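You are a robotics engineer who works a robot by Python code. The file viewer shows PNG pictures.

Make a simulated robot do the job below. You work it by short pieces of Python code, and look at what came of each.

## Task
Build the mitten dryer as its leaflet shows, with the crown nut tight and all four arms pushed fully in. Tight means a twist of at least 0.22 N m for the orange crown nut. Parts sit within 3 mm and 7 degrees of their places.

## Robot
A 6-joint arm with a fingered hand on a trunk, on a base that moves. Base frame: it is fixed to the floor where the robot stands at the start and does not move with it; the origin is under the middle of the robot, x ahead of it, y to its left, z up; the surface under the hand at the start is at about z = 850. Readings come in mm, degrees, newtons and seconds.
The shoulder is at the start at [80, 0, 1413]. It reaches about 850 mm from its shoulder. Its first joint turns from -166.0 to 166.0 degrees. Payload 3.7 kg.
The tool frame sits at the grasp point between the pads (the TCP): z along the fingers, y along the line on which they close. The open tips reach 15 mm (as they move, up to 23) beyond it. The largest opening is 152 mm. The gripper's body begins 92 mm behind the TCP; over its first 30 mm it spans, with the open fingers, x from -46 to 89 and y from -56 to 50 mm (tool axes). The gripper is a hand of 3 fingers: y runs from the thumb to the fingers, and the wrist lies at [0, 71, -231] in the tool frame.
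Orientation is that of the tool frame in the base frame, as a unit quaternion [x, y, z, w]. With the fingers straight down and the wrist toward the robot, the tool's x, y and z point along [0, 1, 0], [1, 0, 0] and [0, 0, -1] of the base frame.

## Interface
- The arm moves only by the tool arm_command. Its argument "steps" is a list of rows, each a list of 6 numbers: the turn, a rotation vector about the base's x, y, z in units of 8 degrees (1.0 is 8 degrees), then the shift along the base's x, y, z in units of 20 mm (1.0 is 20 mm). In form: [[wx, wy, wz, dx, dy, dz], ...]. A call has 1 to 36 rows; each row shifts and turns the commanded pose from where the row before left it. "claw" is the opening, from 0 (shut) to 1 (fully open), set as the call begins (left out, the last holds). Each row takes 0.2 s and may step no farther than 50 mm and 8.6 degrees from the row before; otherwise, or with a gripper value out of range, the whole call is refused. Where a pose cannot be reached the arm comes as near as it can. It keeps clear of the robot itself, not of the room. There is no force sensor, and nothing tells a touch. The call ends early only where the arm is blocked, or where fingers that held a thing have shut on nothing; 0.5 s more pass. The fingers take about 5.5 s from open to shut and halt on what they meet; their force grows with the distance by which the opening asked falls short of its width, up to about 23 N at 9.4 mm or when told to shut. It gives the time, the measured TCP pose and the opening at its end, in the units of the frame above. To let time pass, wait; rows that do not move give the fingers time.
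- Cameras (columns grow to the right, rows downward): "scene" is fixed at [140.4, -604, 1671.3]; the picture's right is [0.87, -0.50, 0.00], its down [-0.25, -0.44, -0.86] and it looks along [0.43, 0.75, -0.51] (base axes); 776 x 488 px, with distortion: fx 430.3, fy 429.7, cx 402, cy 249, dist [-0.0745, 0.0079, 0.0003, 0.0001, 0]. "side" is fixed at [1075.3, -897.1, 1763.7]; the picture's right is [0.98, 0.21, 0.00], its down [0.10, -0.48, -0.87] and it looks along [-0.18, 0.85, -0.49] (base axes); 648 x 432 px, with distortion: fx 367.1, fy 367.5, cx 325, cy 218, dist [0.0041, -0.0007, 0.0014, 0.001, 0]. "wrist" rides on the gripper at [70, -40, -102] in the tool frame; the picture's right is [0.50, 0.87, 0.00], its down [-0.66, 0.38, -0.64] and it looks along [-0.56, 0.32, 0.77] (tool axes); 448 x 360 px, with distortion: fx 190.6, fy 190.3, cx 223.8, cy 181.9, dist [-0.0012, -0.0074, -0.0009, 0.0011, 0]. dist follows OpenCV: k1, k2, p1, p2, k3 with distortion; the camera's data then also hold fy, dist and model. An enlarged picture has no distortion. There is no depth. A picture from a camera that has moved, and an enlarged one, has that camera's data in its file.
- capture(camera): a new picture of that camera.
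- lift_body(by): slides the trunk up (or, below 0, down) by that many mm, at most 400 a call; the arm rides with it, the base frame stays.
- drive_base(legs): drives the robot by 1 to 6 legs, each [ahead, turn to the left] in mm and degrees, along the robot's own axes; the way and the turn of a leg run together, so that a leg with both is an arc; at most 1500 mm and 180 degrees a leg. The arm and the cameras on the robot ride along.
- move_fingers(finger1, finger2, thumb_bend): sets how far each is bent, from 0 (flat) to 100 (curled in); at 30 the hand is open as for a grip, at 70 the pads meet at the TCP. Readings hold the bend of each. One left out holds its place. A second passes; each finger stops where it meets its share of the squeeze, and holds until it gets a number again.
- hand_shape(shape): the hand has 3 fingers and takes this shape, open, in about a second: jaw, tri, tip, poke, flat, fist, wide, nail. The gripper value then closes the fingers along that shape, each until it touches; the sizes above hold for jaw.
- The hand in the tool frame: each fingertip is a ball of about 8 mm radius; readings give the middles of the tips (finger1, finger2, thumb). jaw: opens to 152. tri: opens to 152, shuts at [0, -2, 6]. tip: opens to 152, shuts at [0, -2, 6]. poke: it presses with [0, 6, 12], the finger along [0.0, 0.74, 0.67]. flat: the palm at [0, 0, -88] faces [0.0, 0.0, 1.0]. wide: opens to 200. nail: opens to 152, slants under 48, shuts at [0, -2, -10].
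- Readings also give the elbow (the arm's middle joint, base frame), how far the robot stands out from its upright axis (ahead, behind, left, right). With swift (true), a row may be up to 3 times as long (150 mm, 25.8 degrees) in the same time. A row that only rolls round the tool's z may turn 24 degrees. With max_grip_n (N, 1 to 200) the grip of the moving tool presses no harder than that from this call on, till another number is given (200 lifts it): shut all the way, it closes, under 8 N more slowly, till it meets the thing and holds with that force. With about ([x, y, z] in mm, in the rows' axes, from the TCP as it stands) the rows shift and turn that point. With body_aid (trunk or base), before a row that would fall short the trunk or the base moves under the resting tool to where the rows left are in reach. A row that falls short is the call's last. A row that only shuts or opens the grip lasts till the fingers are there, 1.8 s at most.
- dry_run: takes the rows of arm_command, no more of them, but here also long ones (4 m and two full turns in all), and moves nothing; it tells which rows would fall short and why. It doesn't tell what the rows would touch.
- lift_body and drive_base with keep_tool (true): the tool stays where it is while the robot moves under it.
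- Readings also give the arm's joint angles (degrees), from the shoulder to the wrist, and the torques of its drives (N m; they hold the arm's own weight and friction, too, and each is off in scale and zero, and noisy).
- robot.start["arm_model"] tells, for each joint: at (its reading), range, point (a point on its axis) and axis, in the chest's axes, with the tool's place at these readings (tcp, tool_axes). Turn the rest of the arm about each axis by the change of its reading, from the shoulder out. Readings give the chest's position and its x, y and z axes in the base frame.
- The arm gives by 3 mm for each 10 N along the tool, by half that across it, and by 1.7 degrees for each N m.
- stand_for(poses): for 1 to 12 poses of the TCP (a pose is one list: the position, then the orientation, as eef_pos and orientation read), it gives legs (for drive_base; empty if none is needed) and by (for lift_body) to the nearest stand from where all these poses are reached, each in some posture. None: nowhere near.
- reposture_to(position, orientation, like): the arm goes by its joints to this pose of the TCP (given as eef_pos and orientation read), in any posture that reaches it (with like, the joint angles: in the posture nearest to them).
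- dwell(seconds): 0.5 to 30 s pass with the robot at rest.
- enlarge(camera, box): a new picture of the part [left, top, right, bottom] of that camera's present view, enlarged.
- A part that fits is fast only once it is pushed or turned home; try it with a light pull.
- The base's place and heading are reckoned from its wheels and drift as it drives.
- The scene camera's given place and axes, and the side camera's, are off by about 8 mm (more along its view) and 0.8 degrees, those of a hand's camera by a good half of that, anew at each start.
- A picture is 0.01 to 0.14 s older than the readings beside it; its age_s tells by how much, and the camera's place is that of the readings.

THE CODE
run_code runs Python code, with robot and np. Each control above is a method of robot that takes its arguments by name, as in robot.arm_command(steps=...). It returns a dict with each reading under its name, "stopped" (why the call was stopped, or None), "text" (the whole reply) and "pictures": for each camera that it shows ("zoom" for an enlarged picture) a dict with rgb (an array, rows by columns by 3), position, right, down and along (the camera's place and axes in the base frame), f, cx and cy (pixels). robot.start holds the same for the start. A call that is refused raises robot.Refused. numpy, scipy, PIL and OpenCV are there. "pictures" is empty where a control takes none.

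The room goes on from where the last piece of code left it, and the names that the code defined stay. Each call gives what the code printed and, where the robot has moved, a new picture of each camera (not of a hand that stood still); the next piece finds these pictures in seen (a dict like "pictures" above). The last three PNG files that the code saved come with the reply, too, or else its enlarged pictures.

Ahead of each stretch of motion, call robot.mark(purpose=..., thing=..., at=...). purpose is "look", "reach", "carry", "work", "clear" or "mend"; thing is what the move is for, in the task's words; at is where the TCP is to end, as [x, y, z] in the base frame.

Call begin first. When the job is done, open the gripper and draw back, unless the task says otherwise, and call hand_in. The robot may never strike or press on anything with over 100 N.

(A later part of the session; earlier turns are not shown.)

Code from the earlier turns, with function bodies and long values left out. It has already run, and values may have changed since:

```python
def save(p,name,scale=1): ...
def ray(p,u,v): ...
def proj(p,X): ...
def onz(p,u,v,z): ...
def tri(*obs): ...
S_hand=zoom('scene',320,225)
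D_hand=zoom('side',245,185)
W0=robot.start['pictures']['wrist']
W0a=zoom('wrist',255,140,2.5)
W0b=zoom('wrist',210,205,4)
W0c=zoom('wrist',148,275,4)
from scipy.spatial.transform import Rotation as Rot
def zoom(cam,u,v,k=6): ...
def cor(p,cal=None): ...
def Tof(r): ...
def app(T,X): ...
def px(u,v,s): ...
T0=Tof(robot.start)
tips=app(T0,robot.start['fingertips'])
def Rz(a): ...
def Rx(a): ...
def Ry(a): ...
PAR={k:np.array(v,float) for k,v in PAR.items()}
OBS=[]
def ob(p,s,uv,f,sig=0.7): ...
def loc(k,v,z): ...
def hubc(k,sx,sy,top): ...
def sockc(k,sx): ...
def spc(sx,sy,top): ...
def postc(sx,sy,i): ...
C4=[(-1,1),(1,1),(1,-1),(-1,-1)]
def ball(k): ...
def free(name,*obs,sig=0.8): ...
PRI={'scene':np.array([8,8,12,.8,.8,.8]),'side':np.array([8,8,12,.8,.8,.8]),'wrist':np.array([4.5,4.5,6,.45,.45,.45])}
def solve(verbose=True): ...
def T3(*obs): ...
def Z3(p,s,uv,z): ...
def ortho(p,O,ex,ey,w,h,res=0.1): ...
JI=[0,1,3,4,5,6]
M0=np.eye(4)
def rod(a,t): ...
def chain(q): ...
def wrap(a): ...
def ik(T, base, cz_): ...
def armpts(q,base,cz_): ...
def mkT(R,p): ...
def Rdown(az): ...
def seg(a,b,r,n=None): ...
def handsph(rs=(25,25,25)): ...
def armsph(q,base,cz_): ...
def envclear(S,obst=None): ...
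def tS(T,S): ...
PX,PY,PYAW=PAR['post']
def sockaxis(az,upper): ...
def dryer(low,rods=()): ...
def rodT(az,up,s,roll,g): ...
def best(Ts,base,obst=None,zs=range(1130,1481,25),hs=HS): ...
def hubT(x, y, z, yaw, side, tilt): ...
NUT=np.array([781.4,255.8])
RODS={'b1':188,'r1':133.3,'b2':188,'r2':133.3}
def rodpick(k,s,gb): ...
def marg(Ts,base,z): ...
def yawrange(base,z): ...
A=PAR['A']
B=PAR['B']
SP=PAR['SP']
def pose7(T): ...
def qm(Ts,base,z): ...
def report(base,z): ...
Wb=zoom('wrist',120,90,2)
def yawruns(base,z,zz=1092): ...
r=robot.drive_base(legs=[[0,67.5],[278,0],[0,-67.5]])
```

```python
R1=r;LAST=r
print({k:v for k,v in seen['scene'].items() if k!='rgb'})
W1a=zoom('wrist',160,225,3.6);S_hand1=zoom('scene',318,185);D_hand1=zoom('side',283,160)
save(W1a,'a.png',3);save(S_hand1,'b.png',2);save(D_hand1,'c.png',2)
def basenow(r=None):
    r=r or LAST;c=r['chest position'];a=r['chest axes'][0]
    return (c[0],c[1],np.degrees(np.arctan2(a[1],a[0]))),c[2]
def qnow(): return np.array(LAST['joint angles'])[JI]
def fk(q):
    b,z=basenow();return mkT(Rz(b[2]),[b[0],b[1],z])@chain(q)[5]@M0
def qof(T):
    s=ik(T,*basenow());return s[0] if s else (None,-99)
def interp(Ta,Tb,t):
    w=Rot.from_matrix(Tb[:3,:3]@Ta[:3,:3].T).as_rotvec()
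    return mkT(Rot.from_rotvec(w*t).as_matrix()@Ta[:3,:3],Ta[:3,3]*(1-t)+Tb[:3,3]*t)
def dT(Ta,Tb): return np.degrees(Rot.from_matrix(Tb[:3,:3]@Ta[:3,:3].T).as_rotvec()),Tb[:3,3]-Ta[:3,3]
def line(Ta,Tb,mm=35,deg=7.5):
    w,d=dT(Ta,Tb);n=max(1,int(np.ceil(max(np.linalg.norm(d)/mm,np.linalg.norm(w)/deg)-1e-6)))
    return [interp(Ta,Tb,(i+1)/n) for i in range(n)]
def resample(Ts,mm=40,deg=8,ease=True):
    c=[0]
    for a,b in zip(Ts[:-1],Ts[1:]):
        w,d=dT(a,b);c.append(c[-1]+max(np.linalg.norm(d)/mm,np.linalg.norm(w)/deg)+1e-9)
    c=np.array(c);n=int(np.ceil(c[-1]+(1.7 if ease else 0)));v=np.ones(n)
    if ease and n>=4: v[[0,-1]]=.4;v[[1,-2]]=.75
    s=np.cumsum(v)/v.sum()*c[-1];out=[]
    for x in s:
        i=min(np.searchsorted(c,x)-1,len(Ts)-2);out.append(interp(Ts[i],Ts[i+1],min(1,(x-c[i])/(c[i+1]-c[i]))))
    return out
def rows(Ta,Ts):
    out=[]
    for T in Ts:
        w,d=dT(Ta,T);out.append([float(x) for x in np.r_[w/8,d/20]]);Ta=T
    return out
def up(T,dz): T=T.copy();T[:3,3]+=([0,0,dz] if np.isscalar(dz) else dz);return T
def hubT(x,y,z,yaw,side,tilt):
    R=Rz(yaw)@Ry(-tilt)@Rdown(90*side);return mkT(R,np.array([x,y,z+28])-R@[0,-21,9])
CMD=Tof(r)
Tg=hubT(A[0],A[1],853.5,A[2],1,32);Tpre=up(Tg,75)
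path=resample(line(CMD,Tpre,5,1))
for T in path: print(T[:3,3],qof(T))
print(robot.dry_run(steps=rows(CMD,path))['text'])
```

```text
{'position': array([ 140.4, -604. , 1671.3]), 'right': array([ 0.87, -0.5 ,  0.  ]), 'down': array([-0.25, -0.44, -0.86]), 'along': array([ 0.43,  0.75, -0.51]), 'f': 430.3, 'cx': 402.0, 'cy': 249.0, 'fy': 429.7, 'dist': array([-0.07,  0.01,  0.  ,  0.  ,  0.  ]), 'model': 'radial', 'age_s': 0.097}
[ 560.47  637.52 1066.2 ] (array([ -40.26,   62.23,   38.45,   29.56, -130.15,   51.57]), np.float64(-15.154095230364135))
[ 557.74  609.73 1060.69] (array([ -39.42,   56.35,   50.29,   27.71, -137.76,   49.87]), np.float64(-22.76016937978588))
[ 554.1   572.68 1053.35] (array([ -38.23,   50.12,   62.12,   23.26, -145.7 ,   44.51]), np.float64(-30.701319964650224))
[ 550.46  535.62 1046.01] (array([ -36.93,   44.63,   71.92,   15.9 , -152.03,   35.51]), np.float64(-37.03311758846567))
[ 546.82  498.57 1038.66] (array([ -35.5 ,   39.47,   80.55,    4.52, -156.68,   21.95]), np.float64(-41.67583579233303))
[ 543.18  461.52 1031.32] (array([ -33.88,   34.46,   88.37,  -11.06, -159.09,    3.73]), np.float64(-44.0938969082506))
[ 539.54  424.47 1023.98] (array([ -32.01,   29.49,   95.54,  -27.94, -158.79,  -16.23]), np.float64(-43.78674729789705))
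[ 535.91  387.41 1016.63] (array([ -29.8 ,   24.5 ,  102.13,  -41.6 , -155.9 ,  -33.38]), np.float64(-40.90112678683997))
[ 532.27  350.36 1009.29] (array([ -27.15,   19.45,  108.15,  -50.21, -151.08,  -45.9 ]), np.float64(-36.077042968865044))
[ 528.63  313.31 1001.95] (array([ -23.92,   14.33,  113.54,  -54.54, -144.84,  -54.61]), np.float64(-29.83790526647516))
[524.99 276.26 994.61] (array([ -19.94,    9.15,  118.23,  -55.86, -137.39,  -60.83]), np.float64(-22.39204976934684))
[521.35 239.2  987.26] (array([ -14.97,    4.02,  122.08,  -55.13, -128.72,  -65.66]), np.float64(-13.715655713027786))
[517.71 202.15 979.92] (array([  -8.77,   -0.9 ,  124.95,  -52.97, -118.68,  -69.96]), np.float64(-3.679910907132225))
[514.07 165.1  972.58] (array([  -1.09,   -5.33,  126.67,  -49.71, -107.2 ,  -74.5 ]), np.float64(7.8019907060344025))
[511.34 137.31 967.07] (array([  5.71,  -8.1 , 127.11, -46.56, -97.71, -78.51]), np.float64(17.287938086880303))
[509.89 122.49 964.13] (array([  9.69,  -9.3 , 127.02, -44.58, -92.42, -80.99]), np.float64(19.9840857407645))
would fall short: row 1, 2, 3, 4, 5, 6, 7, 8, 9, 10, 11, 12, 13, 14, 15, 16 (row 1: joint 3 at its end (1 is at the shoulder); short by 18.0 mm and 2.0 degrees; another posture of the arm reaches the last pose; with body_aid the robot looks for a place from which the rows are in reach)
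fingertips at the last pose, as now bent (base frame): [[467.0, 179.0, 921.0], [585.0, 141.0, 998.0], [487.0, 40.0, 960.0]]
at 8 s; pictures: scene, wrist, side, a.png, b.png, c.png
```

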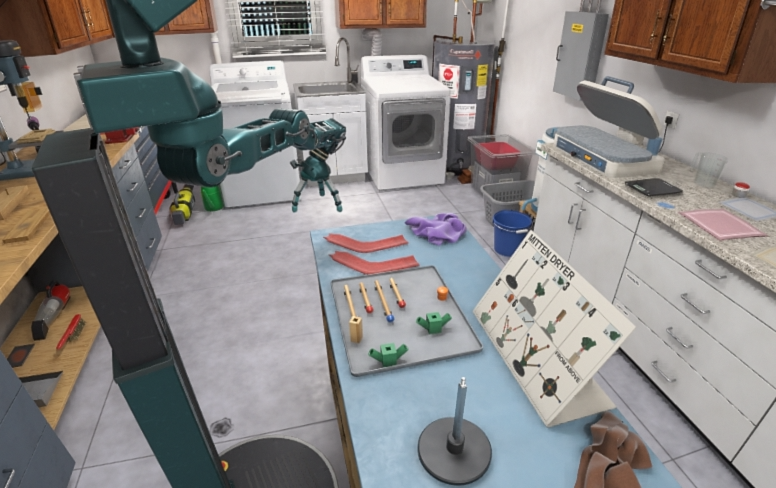

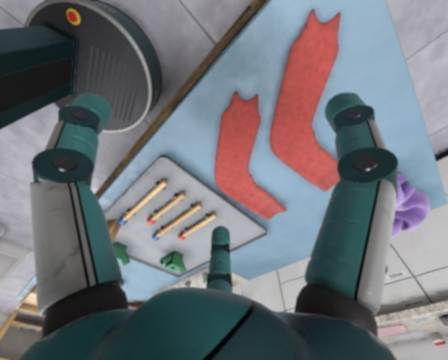

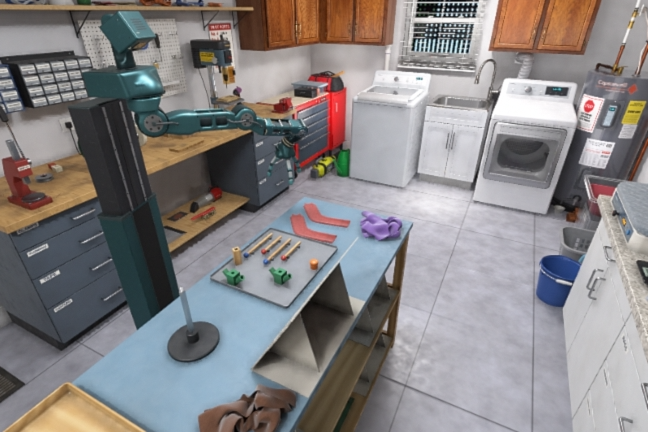

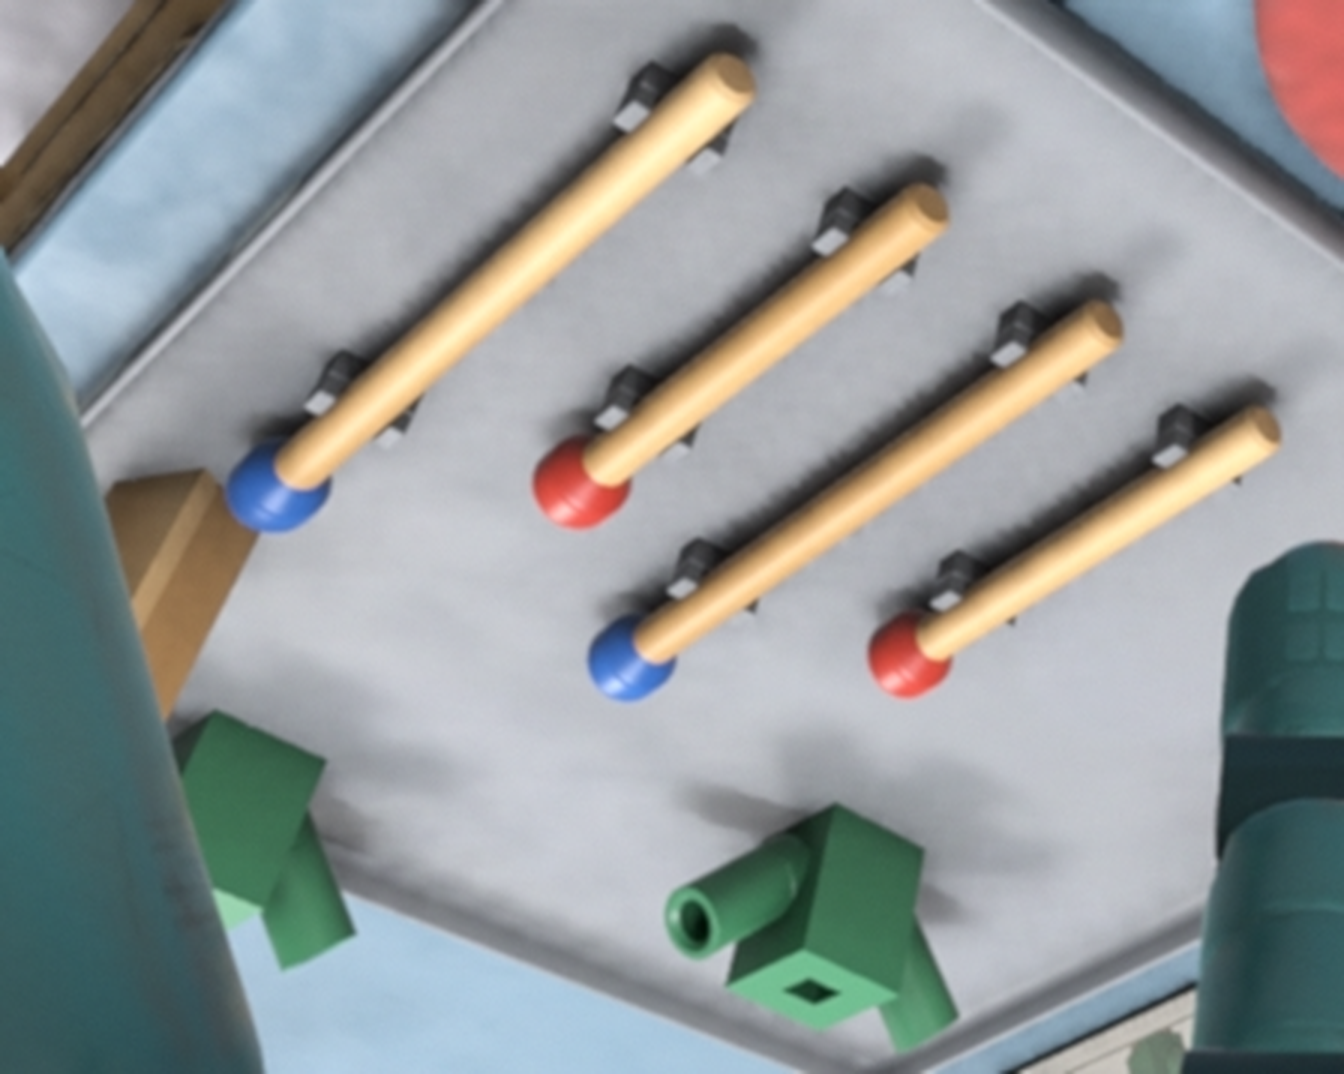

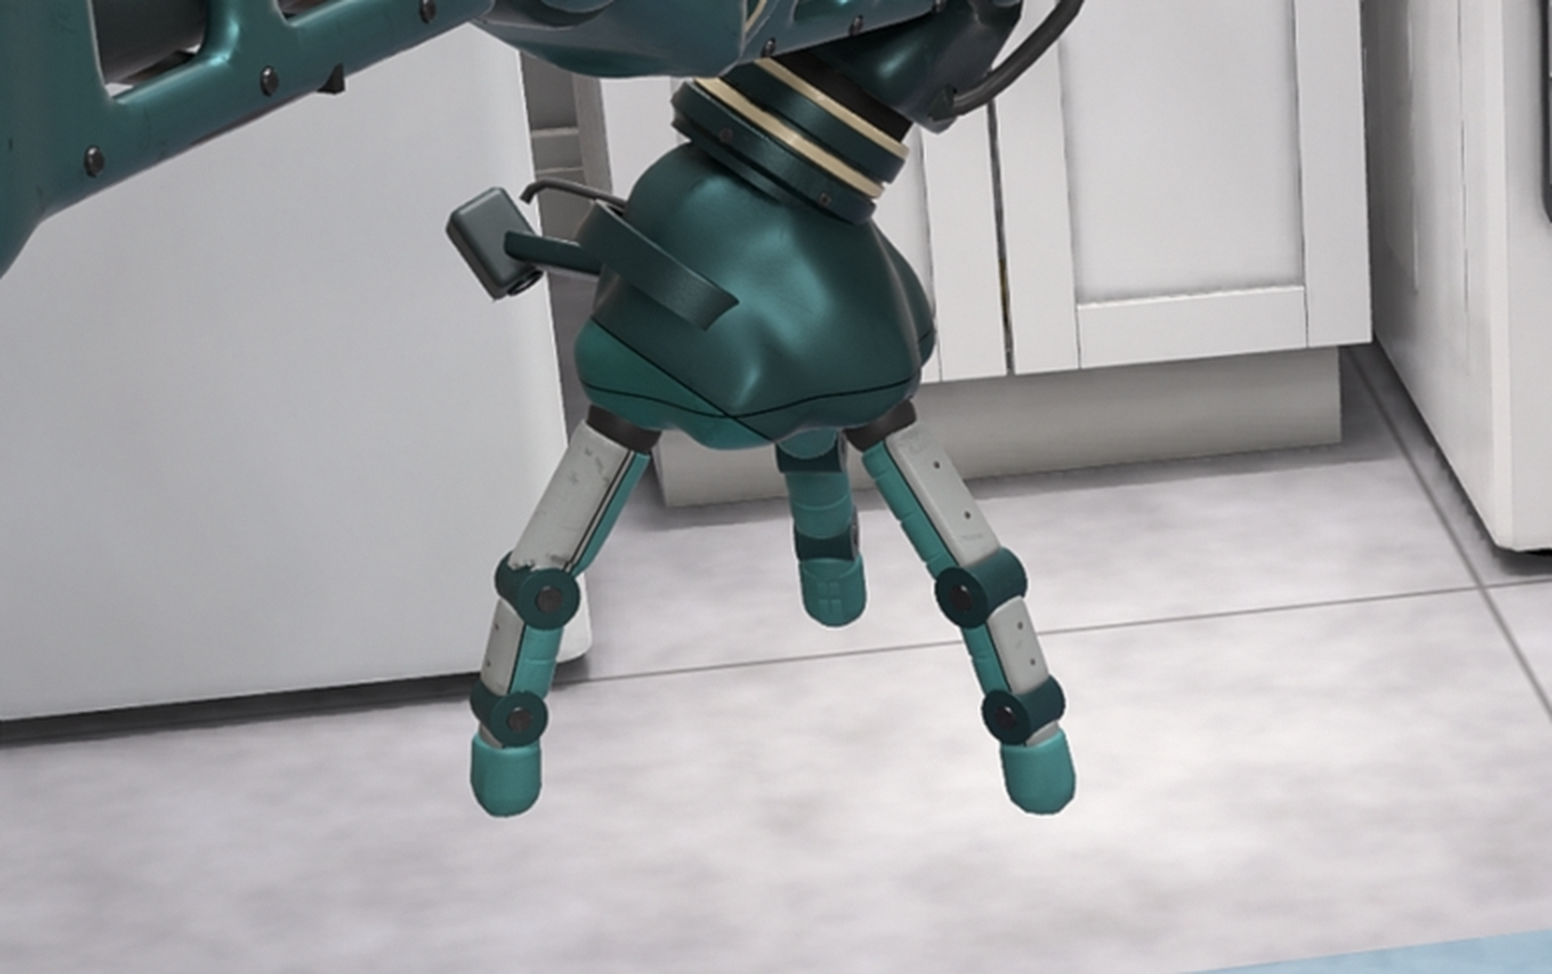

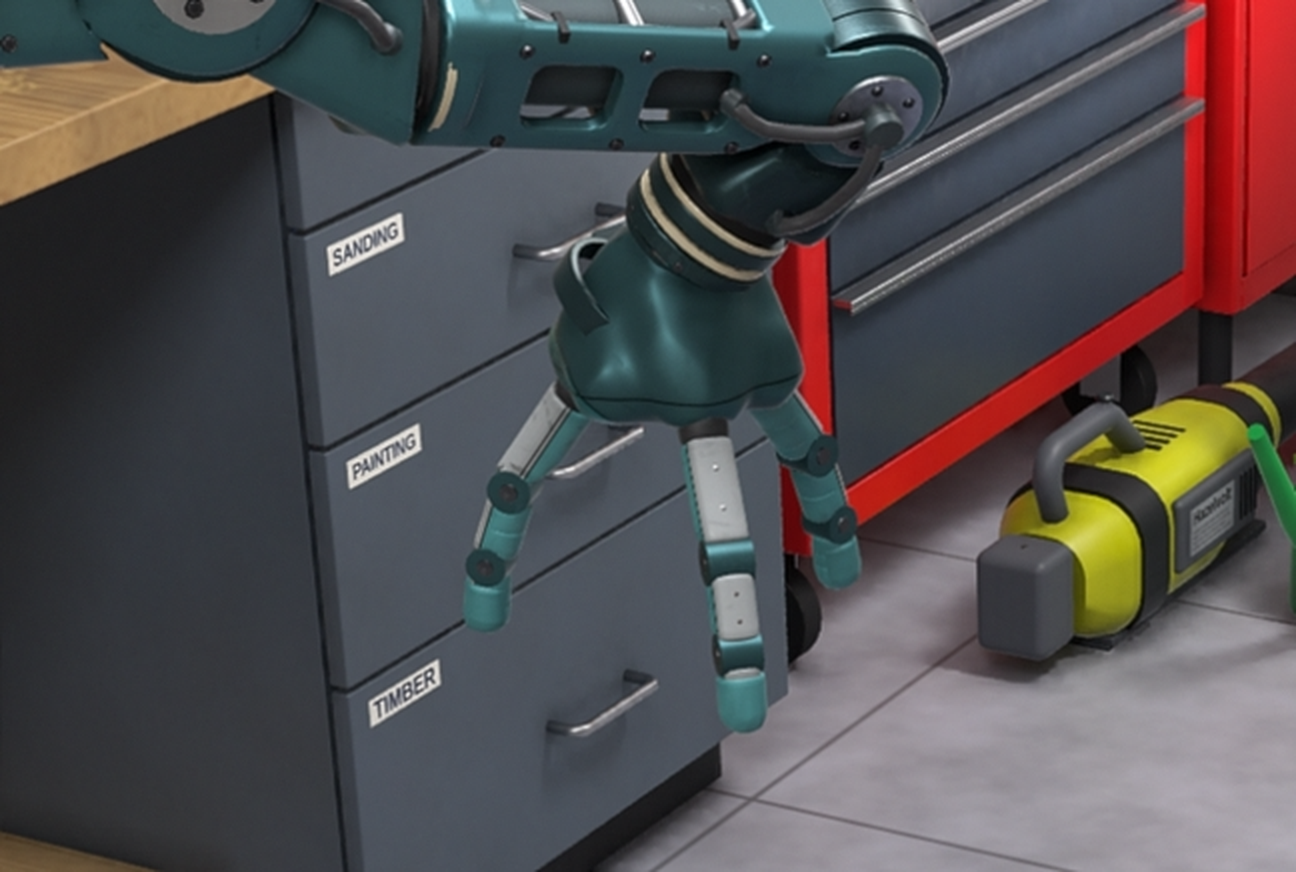

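```python
PAR['odo']=np.zeros(3);PRI['odo']=np.array([8,8,1.5]);CAL=PAR
for p in (W0,W0a,W0b,W0c): p['old']=True
def odoT(P): return mkT(Rz(P['odo'][2]),[P['odo'][0],P['odo'][1],0])
def nuis(P,key,c):
    n=P[key];R=Rot.from_rotvec(np.radians(n[3:])).as_matrix();return mkT(R,n[:3]+c-R@c)
def cor(p,cal=None):
    P=cal or PAR;c=P[p['cam']]
    if '_R' not in p:
        R=np.stack([p['right'],p['down'],p['along']],1);U,_,Vt=np.linalg.svd(R);p['_R']=U@Vt
    R=p['_R'];T=mkT(R@Rot.from_rotvec(np.radians(c[3:])).as_matrix(),p['position']+R@c[:3])
    if p['cam']!='wrist' or p.get('old'): T=odoT(P)@T
    if p.get('stop'): T=nuis(P,p['stop'],STOPS[p['stop']][:3,3])@T
    q=dict(p);q['position']=T[:3,3];q['right'],q['down'],q['along']=T[:3,:3].T
    return q
STOPS={}
def addstop(name,r,*pics):
    STOPS[name]=Tof(r);PAR[name]=np.zeros(6);PRI[name]=np.array([.5,.5,.5,.1,.1,.1])
    for p in pics: p['stop']=name
del OBS[-6:]
for p,l in [(S_hand,[(872,578),(1113,848),(468,848)]),(D_hand,[(860,523),(703,705),(445,575)])]:
    for X,uv in zip(tips,l): ob(p,2,uv,lambda P,X=X:app(odoT(P),X),3)
tips1=app(Tof(R1),R1['fingertips'])
for p,l in [(S_hand1,[(834,598),(1042,783),(506,784)]),(D_hand1,[(838,567),(742,706),(485,608)])]:
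    for X,uv in zip(tips1,l): ob(p,2,uv,lambda P,X=X:X,3)
addstop('fs1',R1,W1a)
for k,uv in [('b1',(279,484)),('r1',(581,482)),('b2',(631,657)),('r2',(910,654))]: ob(W1a,3,uv,ball(k))
for k,c,t,uv in [('A',(-1,1),0,(217,710)),('A',(1,1),0,(326,761)),('A',(1,1),1,(260,908)),('B',(-1,1),0,(836,802)),('B',(1,1),0,(923,850)),('B',(-1,1),1,(804,950)),('B',(1,1),1,(898,994)),('B',(1,-1),1,(821,1030)),('B',(-1,-1),1,(726,988))]: ob(W1a,3,uv,hubc(k,*c,t))
ob(W1a,3,(692,921),sockc('B',-1))
# finger joint screws, fixed in the tool while the hand stays open
for nm,l in [('fk1',[(520,634),(457,448),(549,599),(507,492)]),('fk2',[(484,773),(437,530),(520,719),(484,567)])]:
    PAR[nm]=app(np.linalg.inv(T0),T3((S_hand,2,l[0]),(D_hand,2,l[1]))[0])
    for p,uv in zip((S_hand,D_hand),l[:2]): ob(p,2,uv,lambda P,n=nm:app(odoT(P)@T0,P[n]),1)
    for p,uv in zip((S_hand1,D_hand1),l[2:]): ob(p,2,uv,lambda P,n=nm:app(STOPS['fs1'],P[n]),1)
solve();print(PAR['fk1'],PAR['fk2'])
A=PAR['A'];Tg=hubT(A[0],A[1],PAR['zt'][0],A[2],1,32);Tpre=up(Tg,105)
q1=qof(Tpre)[0];q0=qnow();print(q1)
for t in np.linspace(0,1,11):
    T=fk(q0*(1-t)+q1*t);print(T[:3,3],app(T,LAST['fingertips']).round().tolist())
```

```text
scene [-4.96 -1.96 -3.97 -0.46  0.3  -0.23] +- [3.84 1.47 5.51 0.06 0.18 0.11]
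side [-1.68  8.37  6.59 -0.16 -0.09 -0.39] +- [5.05 2.21 7.13 0.07 0.18 0.11]
wrist [ 5.39 -0.21 -3.6  -0.26 -0.13 -0.04] +- [1.28 1.58 1.08 0.12 0.16 0.16]
zt [854.02] +- [1.3]
hub [35.42 45.1 ] +- [0.2  0.27]
sock [44.33 41.74] +- [0.27 0.33]
A [518.48 100.34 -18.66] +- [2.25 2.86 0.33]
B [688.25 145.45 -18.8 ] +- [2.08 2.76 0.32]
sp [25.7  69.31] +- [0.18 0.38]
SP [482.75 216.44  43.38] +- [1.85 2.45 0.4 ]
post [ 514.91 -192.71   -9.57] +- [3.36 4.04 0.78]
pd [  11.6   899.41 1055.05 1073.33] +- [0.14 1.44 1.27 1.29]
zb [867.9] +- [1.25]
b1 [501.76 258.69] +- [1.7  2.33]
r1 [564.03 298.34] +- [1.51 2.18]
b2 [597.58 232.63] +- [1.74 2.41]
r2 [659.88 272.32] +- [1.63 2.31]
odo [10.25  2.37 -0.39] +- [1.66 1.83 0.12]
rms 0.49949580785766573 []
[ -9.43 -68.35 -48.91] [ -8.78 -80.38 -16.14]
[  9.26  -5.09 130.18 -45.48 -98.18 -85.7 ]
[ 562.01  655.81 1069.11] [[603.0, 729.0, 1063.0], [605.0, 584.0, 1063.0], [478.0, 654.0, 1063.0]]
[ 628.13  631.05 1032.09] [[661.0, 708.0, 1039.0], [679.0, 565.0, 1027.0], [547.0, 622.0, 1013.0]]
[ 681.68  593.07 1003.07] [[704.0, 673.0, 1018.0], [741.0, 533.0, 1003.0], [606.0, 577.0, 971.0]]
[719.93 544.04 981.16] [[730.0, 626.0, 999.0], [785.0, 492.0, 990.0], [652.0, 519.0, 938.0]]
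[741.23 486.6  965.44] [[739.0, 569.0, 982.0], [811.0, 443.0, 984.0], [683.0, 453.0, 916.0]]
[744.96 423.6  955.25] [[732.0, 506.0, 964.0], [816.0, 390.0, 985.0], [697.0, 380.0, 902.0]]
[731.3  357.85 950.39] [[710.0, 439.0, 949.0], [803.0, 335.0, 988.0], [693.0, 304.0, 900.0]]
[700.95 292.07 951.11] [[672.0, 370.0, 938.0], [772.0, 282.0, 995.0], [670.0, 228.0, 907.0]]
[654.91 228.91 958.1 ] [[621.0, 302.0, 933.0], [726.0, 230.0, 1003.0], [628.0, 157.0, 924.0]]
[594.35 171.09 972.31] [[557.0, 237.0, 936.0], [667.0, 183.0, 1014.0], [570.0, 93.0, 952.0]]
[520.63 121.57 994.7 ] [[479.0, 180.0, 951.0], [595.0, 141.0, 1028.0], [497.0, 41.0, 989.0]]
at 8 s; pictures: none, as the robot has not moved
```

```python
Tpre=up(Tg,[-5,5,175])
q1=qof(Tpre)[0];print(qof(Tpre))
low=min(app(fk(q0*(1-t)+q1*t),LAST['fingertips'])[:,2].min() for t in np.linspace(0,1,21));print(low)
def like(q): return [float(x) for x in np.insert(q,2,0)]
def brief(r):
    global LAST
    LAST=r;w,d=dT(CMD,Tof(r))
    print('t',r['time_s'],'stopped',r['stopped'],'pos',r['eef_pos'],'err',d,w,'w',r['width'],'bend',r['bend'],'tips',r['fingertips'],'\n  q',r['joint angles'],'tau',r['joint torques'],'chest',r['chest position'])
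if low>940 and qof(Tpre)[1]>2:
    robot.mark(purpose='reach',thing='lower green hub',at=[float(x) for x in Tg[:3,3]])
    p7=pose7(Tpre);CMD=Tpre
    r=robot.reposture_to(position=p7[:3],orientation=p7[3:],like=like(q1));brief(r);print(r['text'])
```

```text
(array([   8.22,    2.24,  140.92,  -49.58, -110.98,  -98.91]), np.float64(4.017876682511584))
960.5996526160418
t 14.1 stopped None pos [515.4, 126.7, 1064.8] err [-0.27 -0.06  0.15] [ 0.09 -0.14 -0.11] w 152.1 bend [30.0, 30.0, 30.0] tips [[72.3, 42.6, 6.2], [-72.6, 41.9, 5.9], [0.2, -83.6, 6.2]] 
  q [8.3, 2.0, 0.0, 140.8, -49.4, -110.8, -98.4] tau [0.96, 7.52, -1.44, 6.37, -0.5, 0.46, 0.14] chest [110.4, 260.7, 1413.4]
time_s: 14.1
eef_pos: [515.4, 126.7, 1064.8]
orientation: [0.157, 0.948, -0.044, 0.273]
width: 152.1
shape: jaw
bend: [30.0, 30.0, 30.0]
fingertips: [[72.3, 42.6, 6.2], [-72.6, 41.9, 5.9], [0.2, -83.6, 6.2]]
joint angles: [8.3, 2.0, 0.0, 140.8, -49.4, -110.8, -98.4]
joint torques: [0.96, 7.52, -1.44, 6.37, -0.5, 0.46, 0.14]
elbow: [237.9, 256.9, 1074.3]
trunk travel left (down, up): [-773.0, 67.0]
robot x, y, heading: [114.2, 257.7, 1.0]
stands out: [490.0, 268.0, 304.0, 304.0]
chest position: [110.4, 260.7, 1413.4]
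chest axes: [[0.9998, 0.0194, -0.0001], [-0.0194, 0.9998, 0.0], [0.0001, 0.0, 1.0]]
at 14 s; pictures: scene, wrist, side
```

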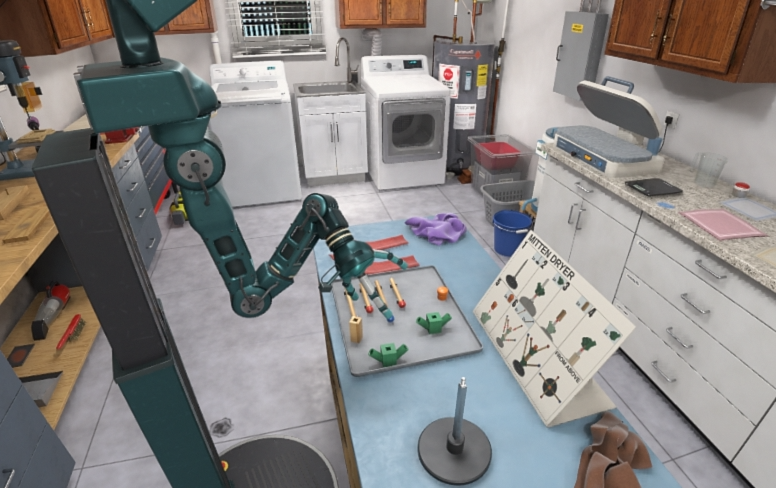

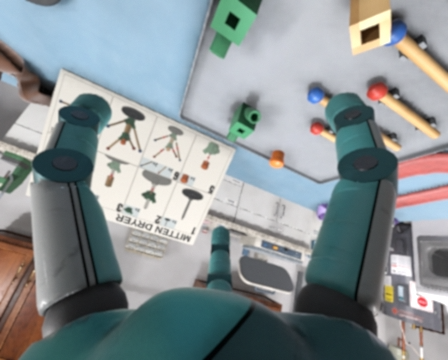

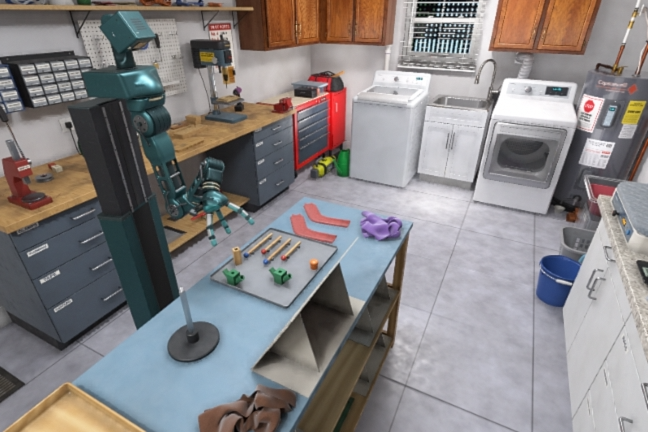

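```python
R2=LAST
W2a=zoom('wrist',240,72,2.5);W2b=zoom('wrist',360,72,2.5);S_hand2=zoom('scene',372,283);D_hand2=zoom('side',218,205)
addstop('fs2',R2,W2a,W2b)
save(W2a,'a.png',3);save(W2b,'b.png',3);save(S_hand2,'c.png',2)
def pp(p,s,f): return ((proj(cor(p),f(PAR) if callable(f) else f)[0]+.5)*s-.5).round()
for k in 'AB': print(k,[(c,t,pp(W2a,3,hubc(k,*c,t))) for c in C4 for t in (1,0)],pp(W2a,3,sockc(k,-1)))
print([(c,t,pp(W2b,3,spc(*c,t))) for c in C4 for t in (1,0)],[(k,pp(W2b,3,ball(k))) for k in RODS])
tips2=app(Tof(R2),R2['fingertips'])
for p in (S_hand2,D_hand2): print([pp(p,2,X) for X in tips2],[pp(p,2,app(Tof(R2),PAR[k])) for k in ('fk1','fk2')])
```

```text
A [((-1, 1), 1, array([822., 140.])), ((-1, 1), 0, array([885., -50.])), ((1, 1), 1, array([686., 367.])), ((1, 1), 0, array([749., 187.])), ((1, -1), 1, array([481., 219.])), ((1, -1), 0, array([562.,  40.])), ((-1, -1), 1, array([589., -50.])), ((-1, -1), 0, array([ 675., -236.]))] [ 841. -219.]
B [((-1, 1), 1, array([789., 987.])), ((-1, 1), 0, array([826., 844.])), ((1, 1), 1, array([ 714., 1046.])), ((1, 1), 0, array([750., 913.])), ((1, -1), 1, array([600., 985.])), ((1, -1), 0, array([642., 850.])), ((-1, -1), 1, array([668., 917.])), ((-1, -1), 0, array([711., 773.]))] [796. 885.]
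[((-1, 1), 1, array([906., 131.])), ((-1, 1), 0, array([ 876., -208.])), ((1, 1), 1, array([892., 368.])), ((1, 1), 0, array([867.,  31.])), ((1, -1), 1, array([621., 463.])), ((1, -1), 0, array([632., 142.])), ((-1, -1), 1, array([602., 262.])), ((-1, -1), 0, array([616., -64.]))] [('b1', array([907., 299.])), ('r1', array([782., 716.])), ('b2', array([346., 744.])), ('r2', array([351., 974.]))]
[array([582., 661.]), array([1163.,  291.]), array([976., 869.])] [array([844., 609.]), array([949., 761.])]
[array([765., 758.]), array([1038.,  649.]), array([593., 901.])] [array([552., 702.]), array([578., 822.])]
at 14 s; pictures: a.png, b.png, c.png
```

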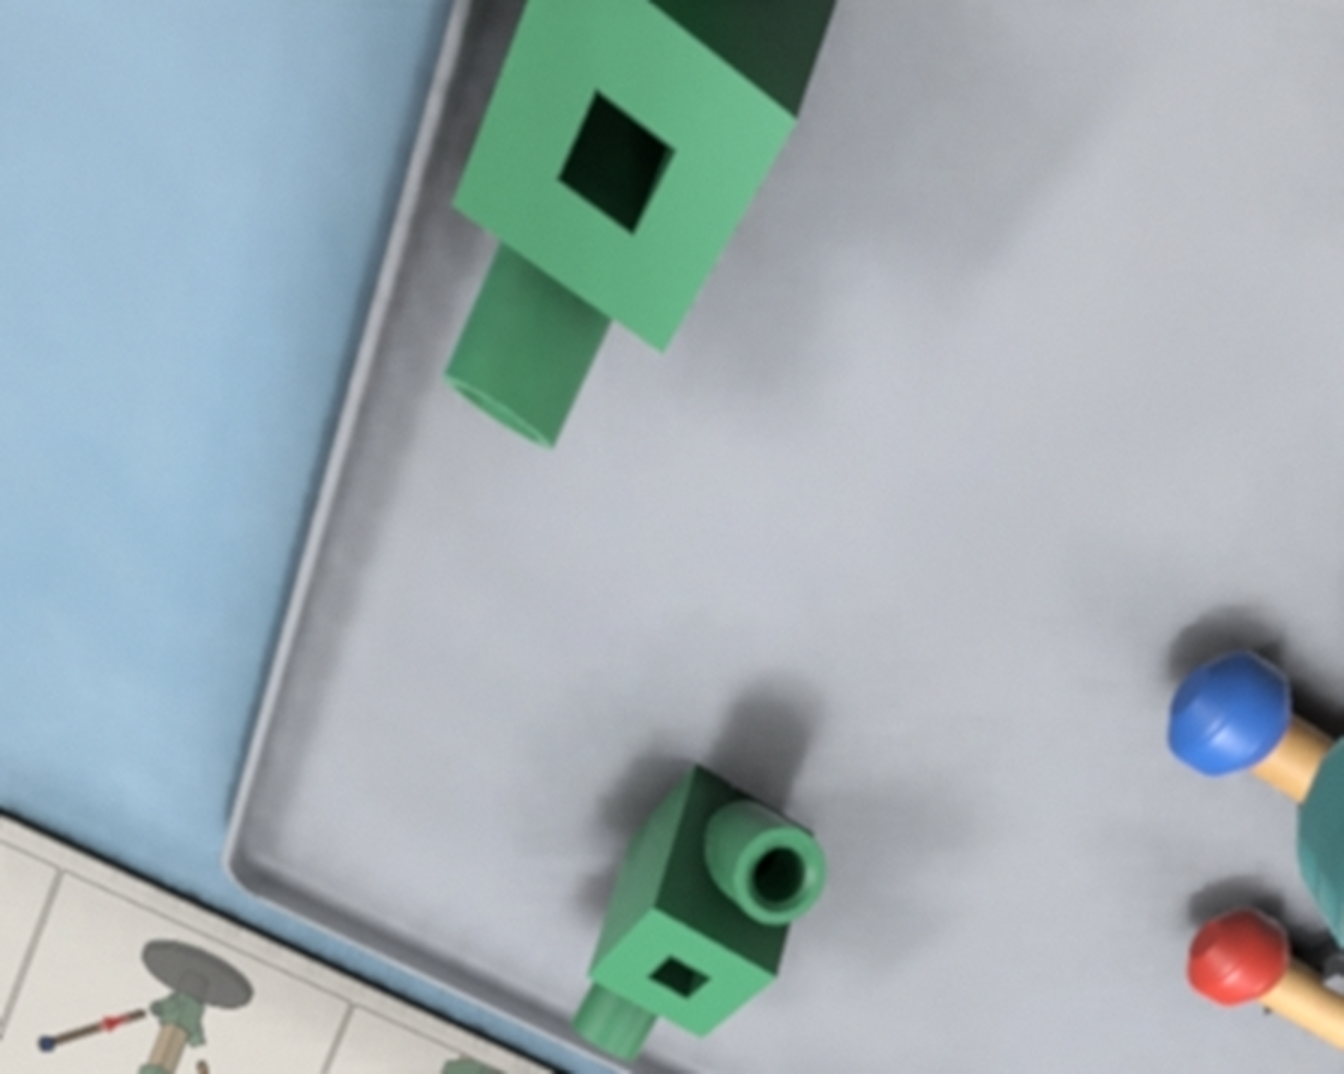

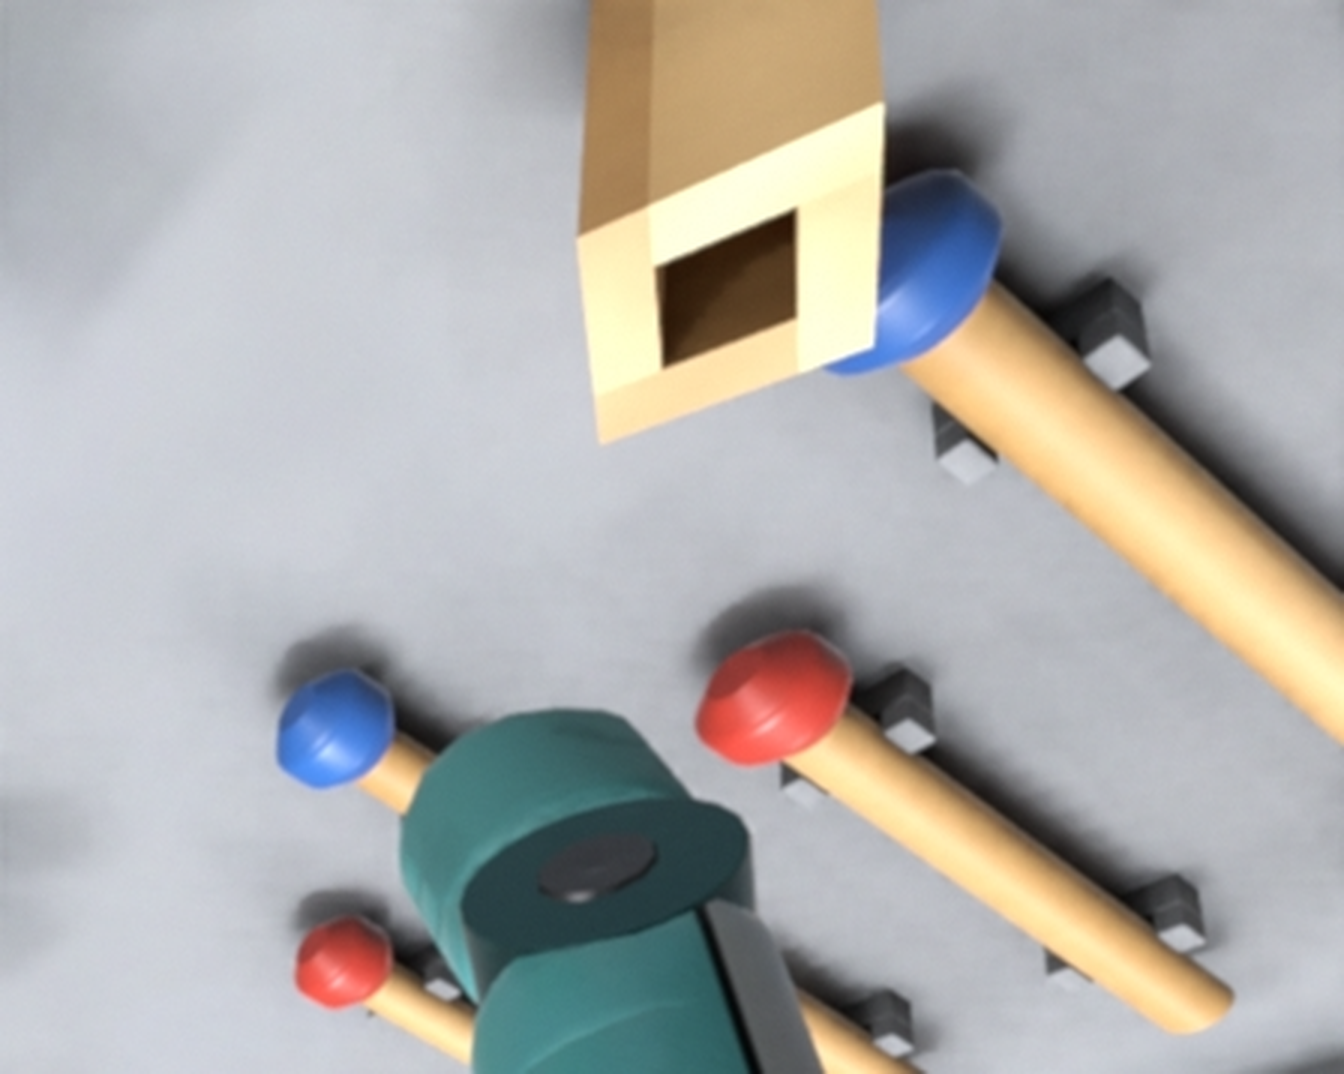

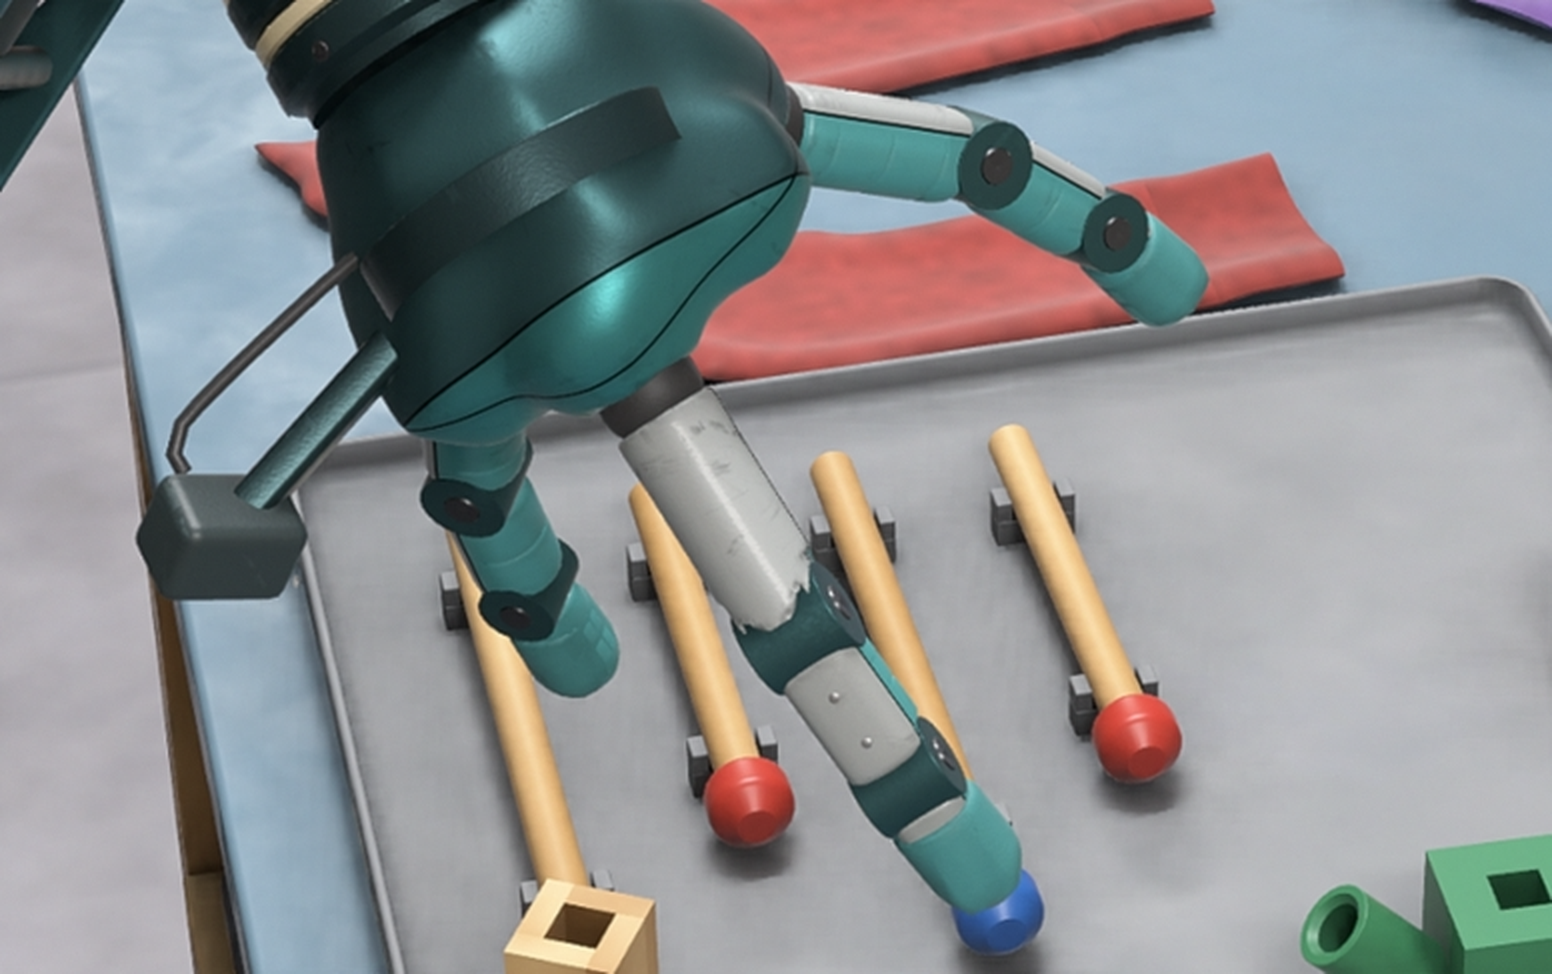

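```python
save(D_hand2,'c.png',2)
```

```text
at 14 s; pictures: c.png
```

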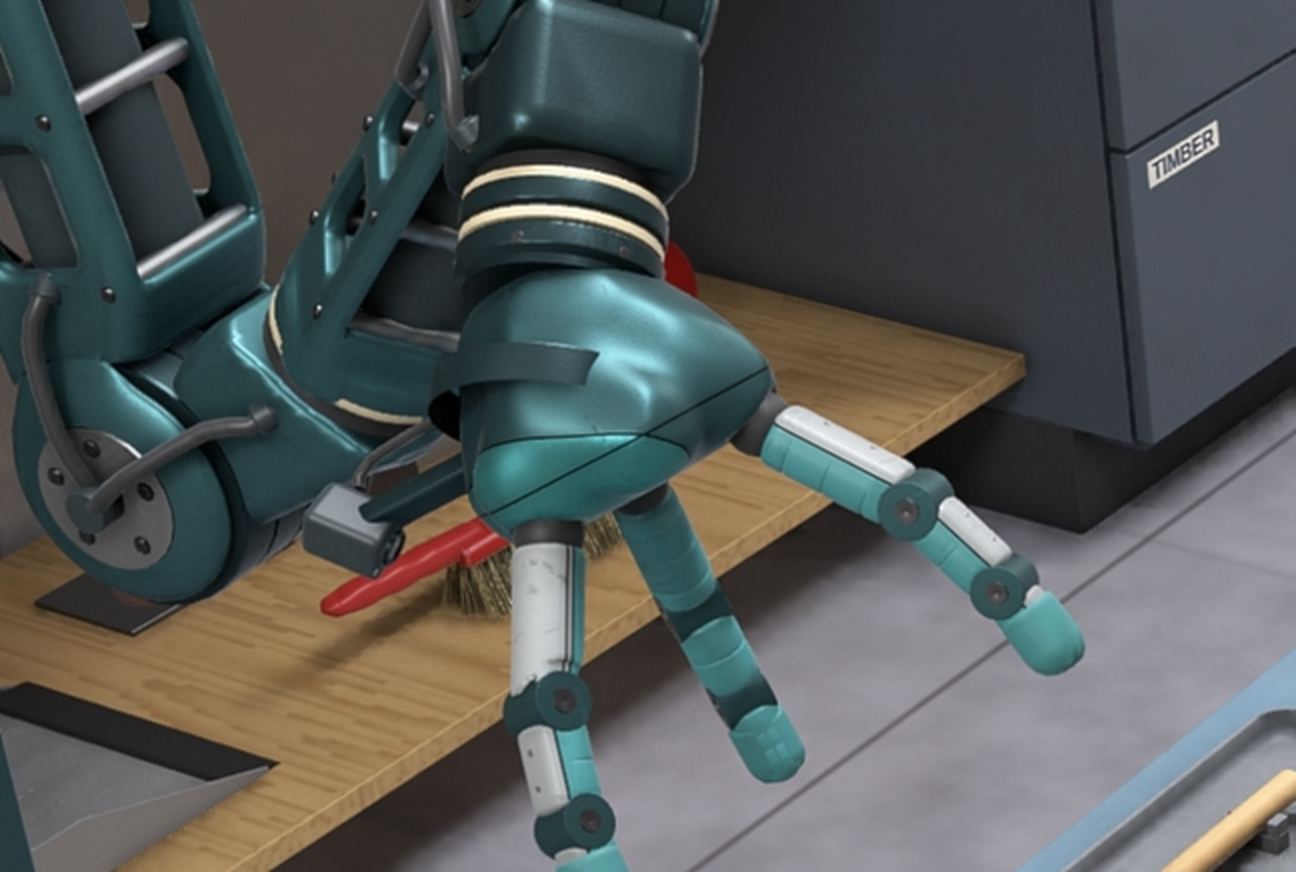

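```python
for k,c,t,uv in [('A',(-1,1),1,(797,120)),('A',(1,1),1,(663,353)),('A',(1,-1),1,(453,205)),('B',(-1,1),1,(776,976)),('B',(1,1),1,(703,1037)),('B',(1,-1),1,(588,976)),('B',(-1,-1),1,(654,907)),('B',(-1,-1),0,(697,764))]: ob(W2a,3,uv,hubc(k,*c,t))
ob(W2a,3,(781,875),sockc('B',-1))
for c,uv in [((-1,1),(885,101)),((1,1),(874,345)),((1,-1),(601,444)),((-1,-1),(578,238))]: ob(W2b,3,uv,spc(*c,1))
for k,uv in [('r1',(773,698)),('b2',(336,729)),('r2',(343,962))]: ob(W2b,3,uv,ball(k),1)
def Tstop(P,k): return nuis(P,k,STOPS[k][:3,3])@STOPS[k]
for p,l in [(S_hand2,[(837,597),(941,750)]),(D_hand2,[(564,701),(590,821)])]:
    for nm,uv in zip(('fk1','fk2'),l): ob(p,2,uv,lambda P,n=nm:app(Tstop(P,'fs2'),P[n]),1)
# the same screws on the other fingers, by the hand's symmetry (rot 120 = finger1, -120 = finger2)
def screw(P,n,rot,mir): return Rz(rot)@(P[n]*[mir,1,1])
for p,Tf,rot,mir,l in [(S_hand2,lambda P:Tstop(P,'fs2'),-120,-1,[(996,166),(1117,233)]),(D_hand2,lambda P:Tstop(P,'fs2'),-120,-1,[(907,510),(996,592)]),(S_hand2,lambda P:Tstop(P,'fs2'),120,1,[(460,508),(513,616)]),
   (S_hand,lambda P:odoT(P)@T0,-120,-1,[(1020,635),(1072,776)]),(S_hand1,lambda P:Tstop(P,'fs1'),-120,-1,[(961,599),(1005,717)]),
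   (D_hand,lambda P:odoT(P)@T0,120,-1,[(830,404),(860,480)]),(D_hand1,lambda P:Tstop(P,'fs1'),120,-1,[(821,456),(843,525)])]:
    for nm,uv in zip(('fk1','fk2'),l): ob(p,2,uv,lambda P,n=nm,Tf=Tf,rot=rot,mir=mir:app(Tf(P),screw(P,n,rot,mir)),1.2)
solve();print(PAR['fk1'],PAR['fk2'],PAR['fs1'],PAR['fs2'])
zt=PAR['zt'][0]
h=np.array([Z3(W2a,3,uv,zt+PAR['hub'][1]) for uv in [(597,90),(676,151),(634,235),(558,180)]]);print(np.linalg.norm(h-np.roll(h,1,0),axis=1))
h=np.array([Z3(W2b,3,uv,zt+PAR['sp'][1]) for uv in [(654,266),(798,207),(797,319),(662,369)]]);print(np.linalg.norm(h-np.roll(h,1,0),axis=1))
```

```text
scene [ -4.83  -2.   -12.36  -0.47   0.35  -0.2 ] +- [1.9  1.16 2.03 0.05 0.09 0.06]
side [-6.03  7.28 -4.81 -0.21  0.12 -0.35] +- [2.82 1.72 2.75 0.06 0.1  0.06]
wrist [ 4.9  -0.45 -4.8  -0.39 -0.24  0.01] +- [0.56 0.59 0.58 0.07 0.08 0.08]
zt [853.45] +- [0.77]
hub [35.67 45.42] +- [0.12 0.19]
sock [44.54 41.98] +- [0.21 0.27]
A [517.27  95.77 -18.61] +- [0.6  0.65 0.21]
B [688.   141.04 -18.78] +- [0.63 0.61 0.22]
sp [25.95 69.58] +- [0.11 0.26]
SP [481.38 212.71  43.4 ] +- [0.5  0.56 0.24]
post [ 513.19 -199.62   -9.62] +- [0.89 1.   0.75]
pd [  11.65  900.23 1056.66 1075.03] +- [0.14 0.93 0.83 0.85]
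zb [867.16] +- [0.75]
b1 [500.51 255.29] +- [0.56 0.69]
r1 [563.14 295.15] +- [0.47 0.57]
b2 [596.85 229.03] +- [0.54 0.6 ]
r2 [659.6 268.9] +- [0.55 0.59]
odo [10.01 -0.13 -0.33] +- [0.69 0.9  0.09]
rms 0.5419466066792682 [(46, array([ 0.4, -2.3]))]
[ -9.32 -69.39 -49.31] [ -8.49 -81.18 -16.04] [ 0.12 -0.06 -0.15  0.06 -0.02  0.03] [ 0.03  0.13  0.01  0.04 -0.03 -0.06]
[12.42 12.4  12.27 12.42]
[12.52 12.64 12.51 12.52]
at 14 s; pictures: none, as the robot has not moved
```

```python
def go(path,check=True,**kw):
    global CMD
    ms=[qof(T) for T in path]
    if check:
        assert min(m for q,m in ms)>0.5, [round(m) for q,m in ms]
        qs=np.array([qnow()]+[q for q,m in ms]);assert np.abs(np.diff(qs,axis=0)).max()<45, qs
    r=robot.arm_command(steps=rows(CMD,path),**kw);CMD=path[-1];brief(r);return r
A=PAR['A'];zt=PAR['zt'][0]
Tg=hubT(A[0],A[1],zt,A[2],1,32)
r=robot.move_fingers(finger1=67.5,finger2=67.5,thumb_bend=42);brief(r)
Tp=up(Tg,np.array([0,0,48])+5*Tg[:3,1])
r=go(resample(line(CMD,Tp,5,1),mm=28))
save(zoom('scene',385,335),'a.png',2);save(zoom('side',228,258),'b.png',2)
```

```text
t 15.4 stopped None pos [515.6, 126.5, 1065.0] err [-0.07 -0.26  0.35] [ 0.09 -0.14 -0.11] w 76.5 bend [57.0, 57.0, 41.0] tips [[28.0, 16.7, 10.0], [-28.2, 16.4, 9.7], [0.0, -71.4, 6.4]] 
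  q [8.3, 2.0, 0.0, 140.8, -49.5, -110.8, -98.4] tau [0.09, 6.7, -1.41, 5.24, -0.33, 0.58, 0.1] chest [110.4, 260.8, 1413.4]
t 17.2 stopped None pos [520.0, 123.0, 936.7] err [-1.05  1.07 -0.38] [ 0.1  -0.26 -0.26] w 54.5 bend [67.0, 67.0, 43.0] tips [[11.7, 6.5, 6.6], [-12.1, 6.5, 5.6], [0.2, -61.3, 5.8]] 
  q [9.4, -8.9, 0.0, 120.1, -44.9, -88.4, -75.6] tau [0.49, 4.89, -1.49, 7.22, -0.72, 0.39, 0.04] chest [110.3, 260.8, 1413.4]
at 17 s; pictures: scene, wrist, side, a.png, b.png
```

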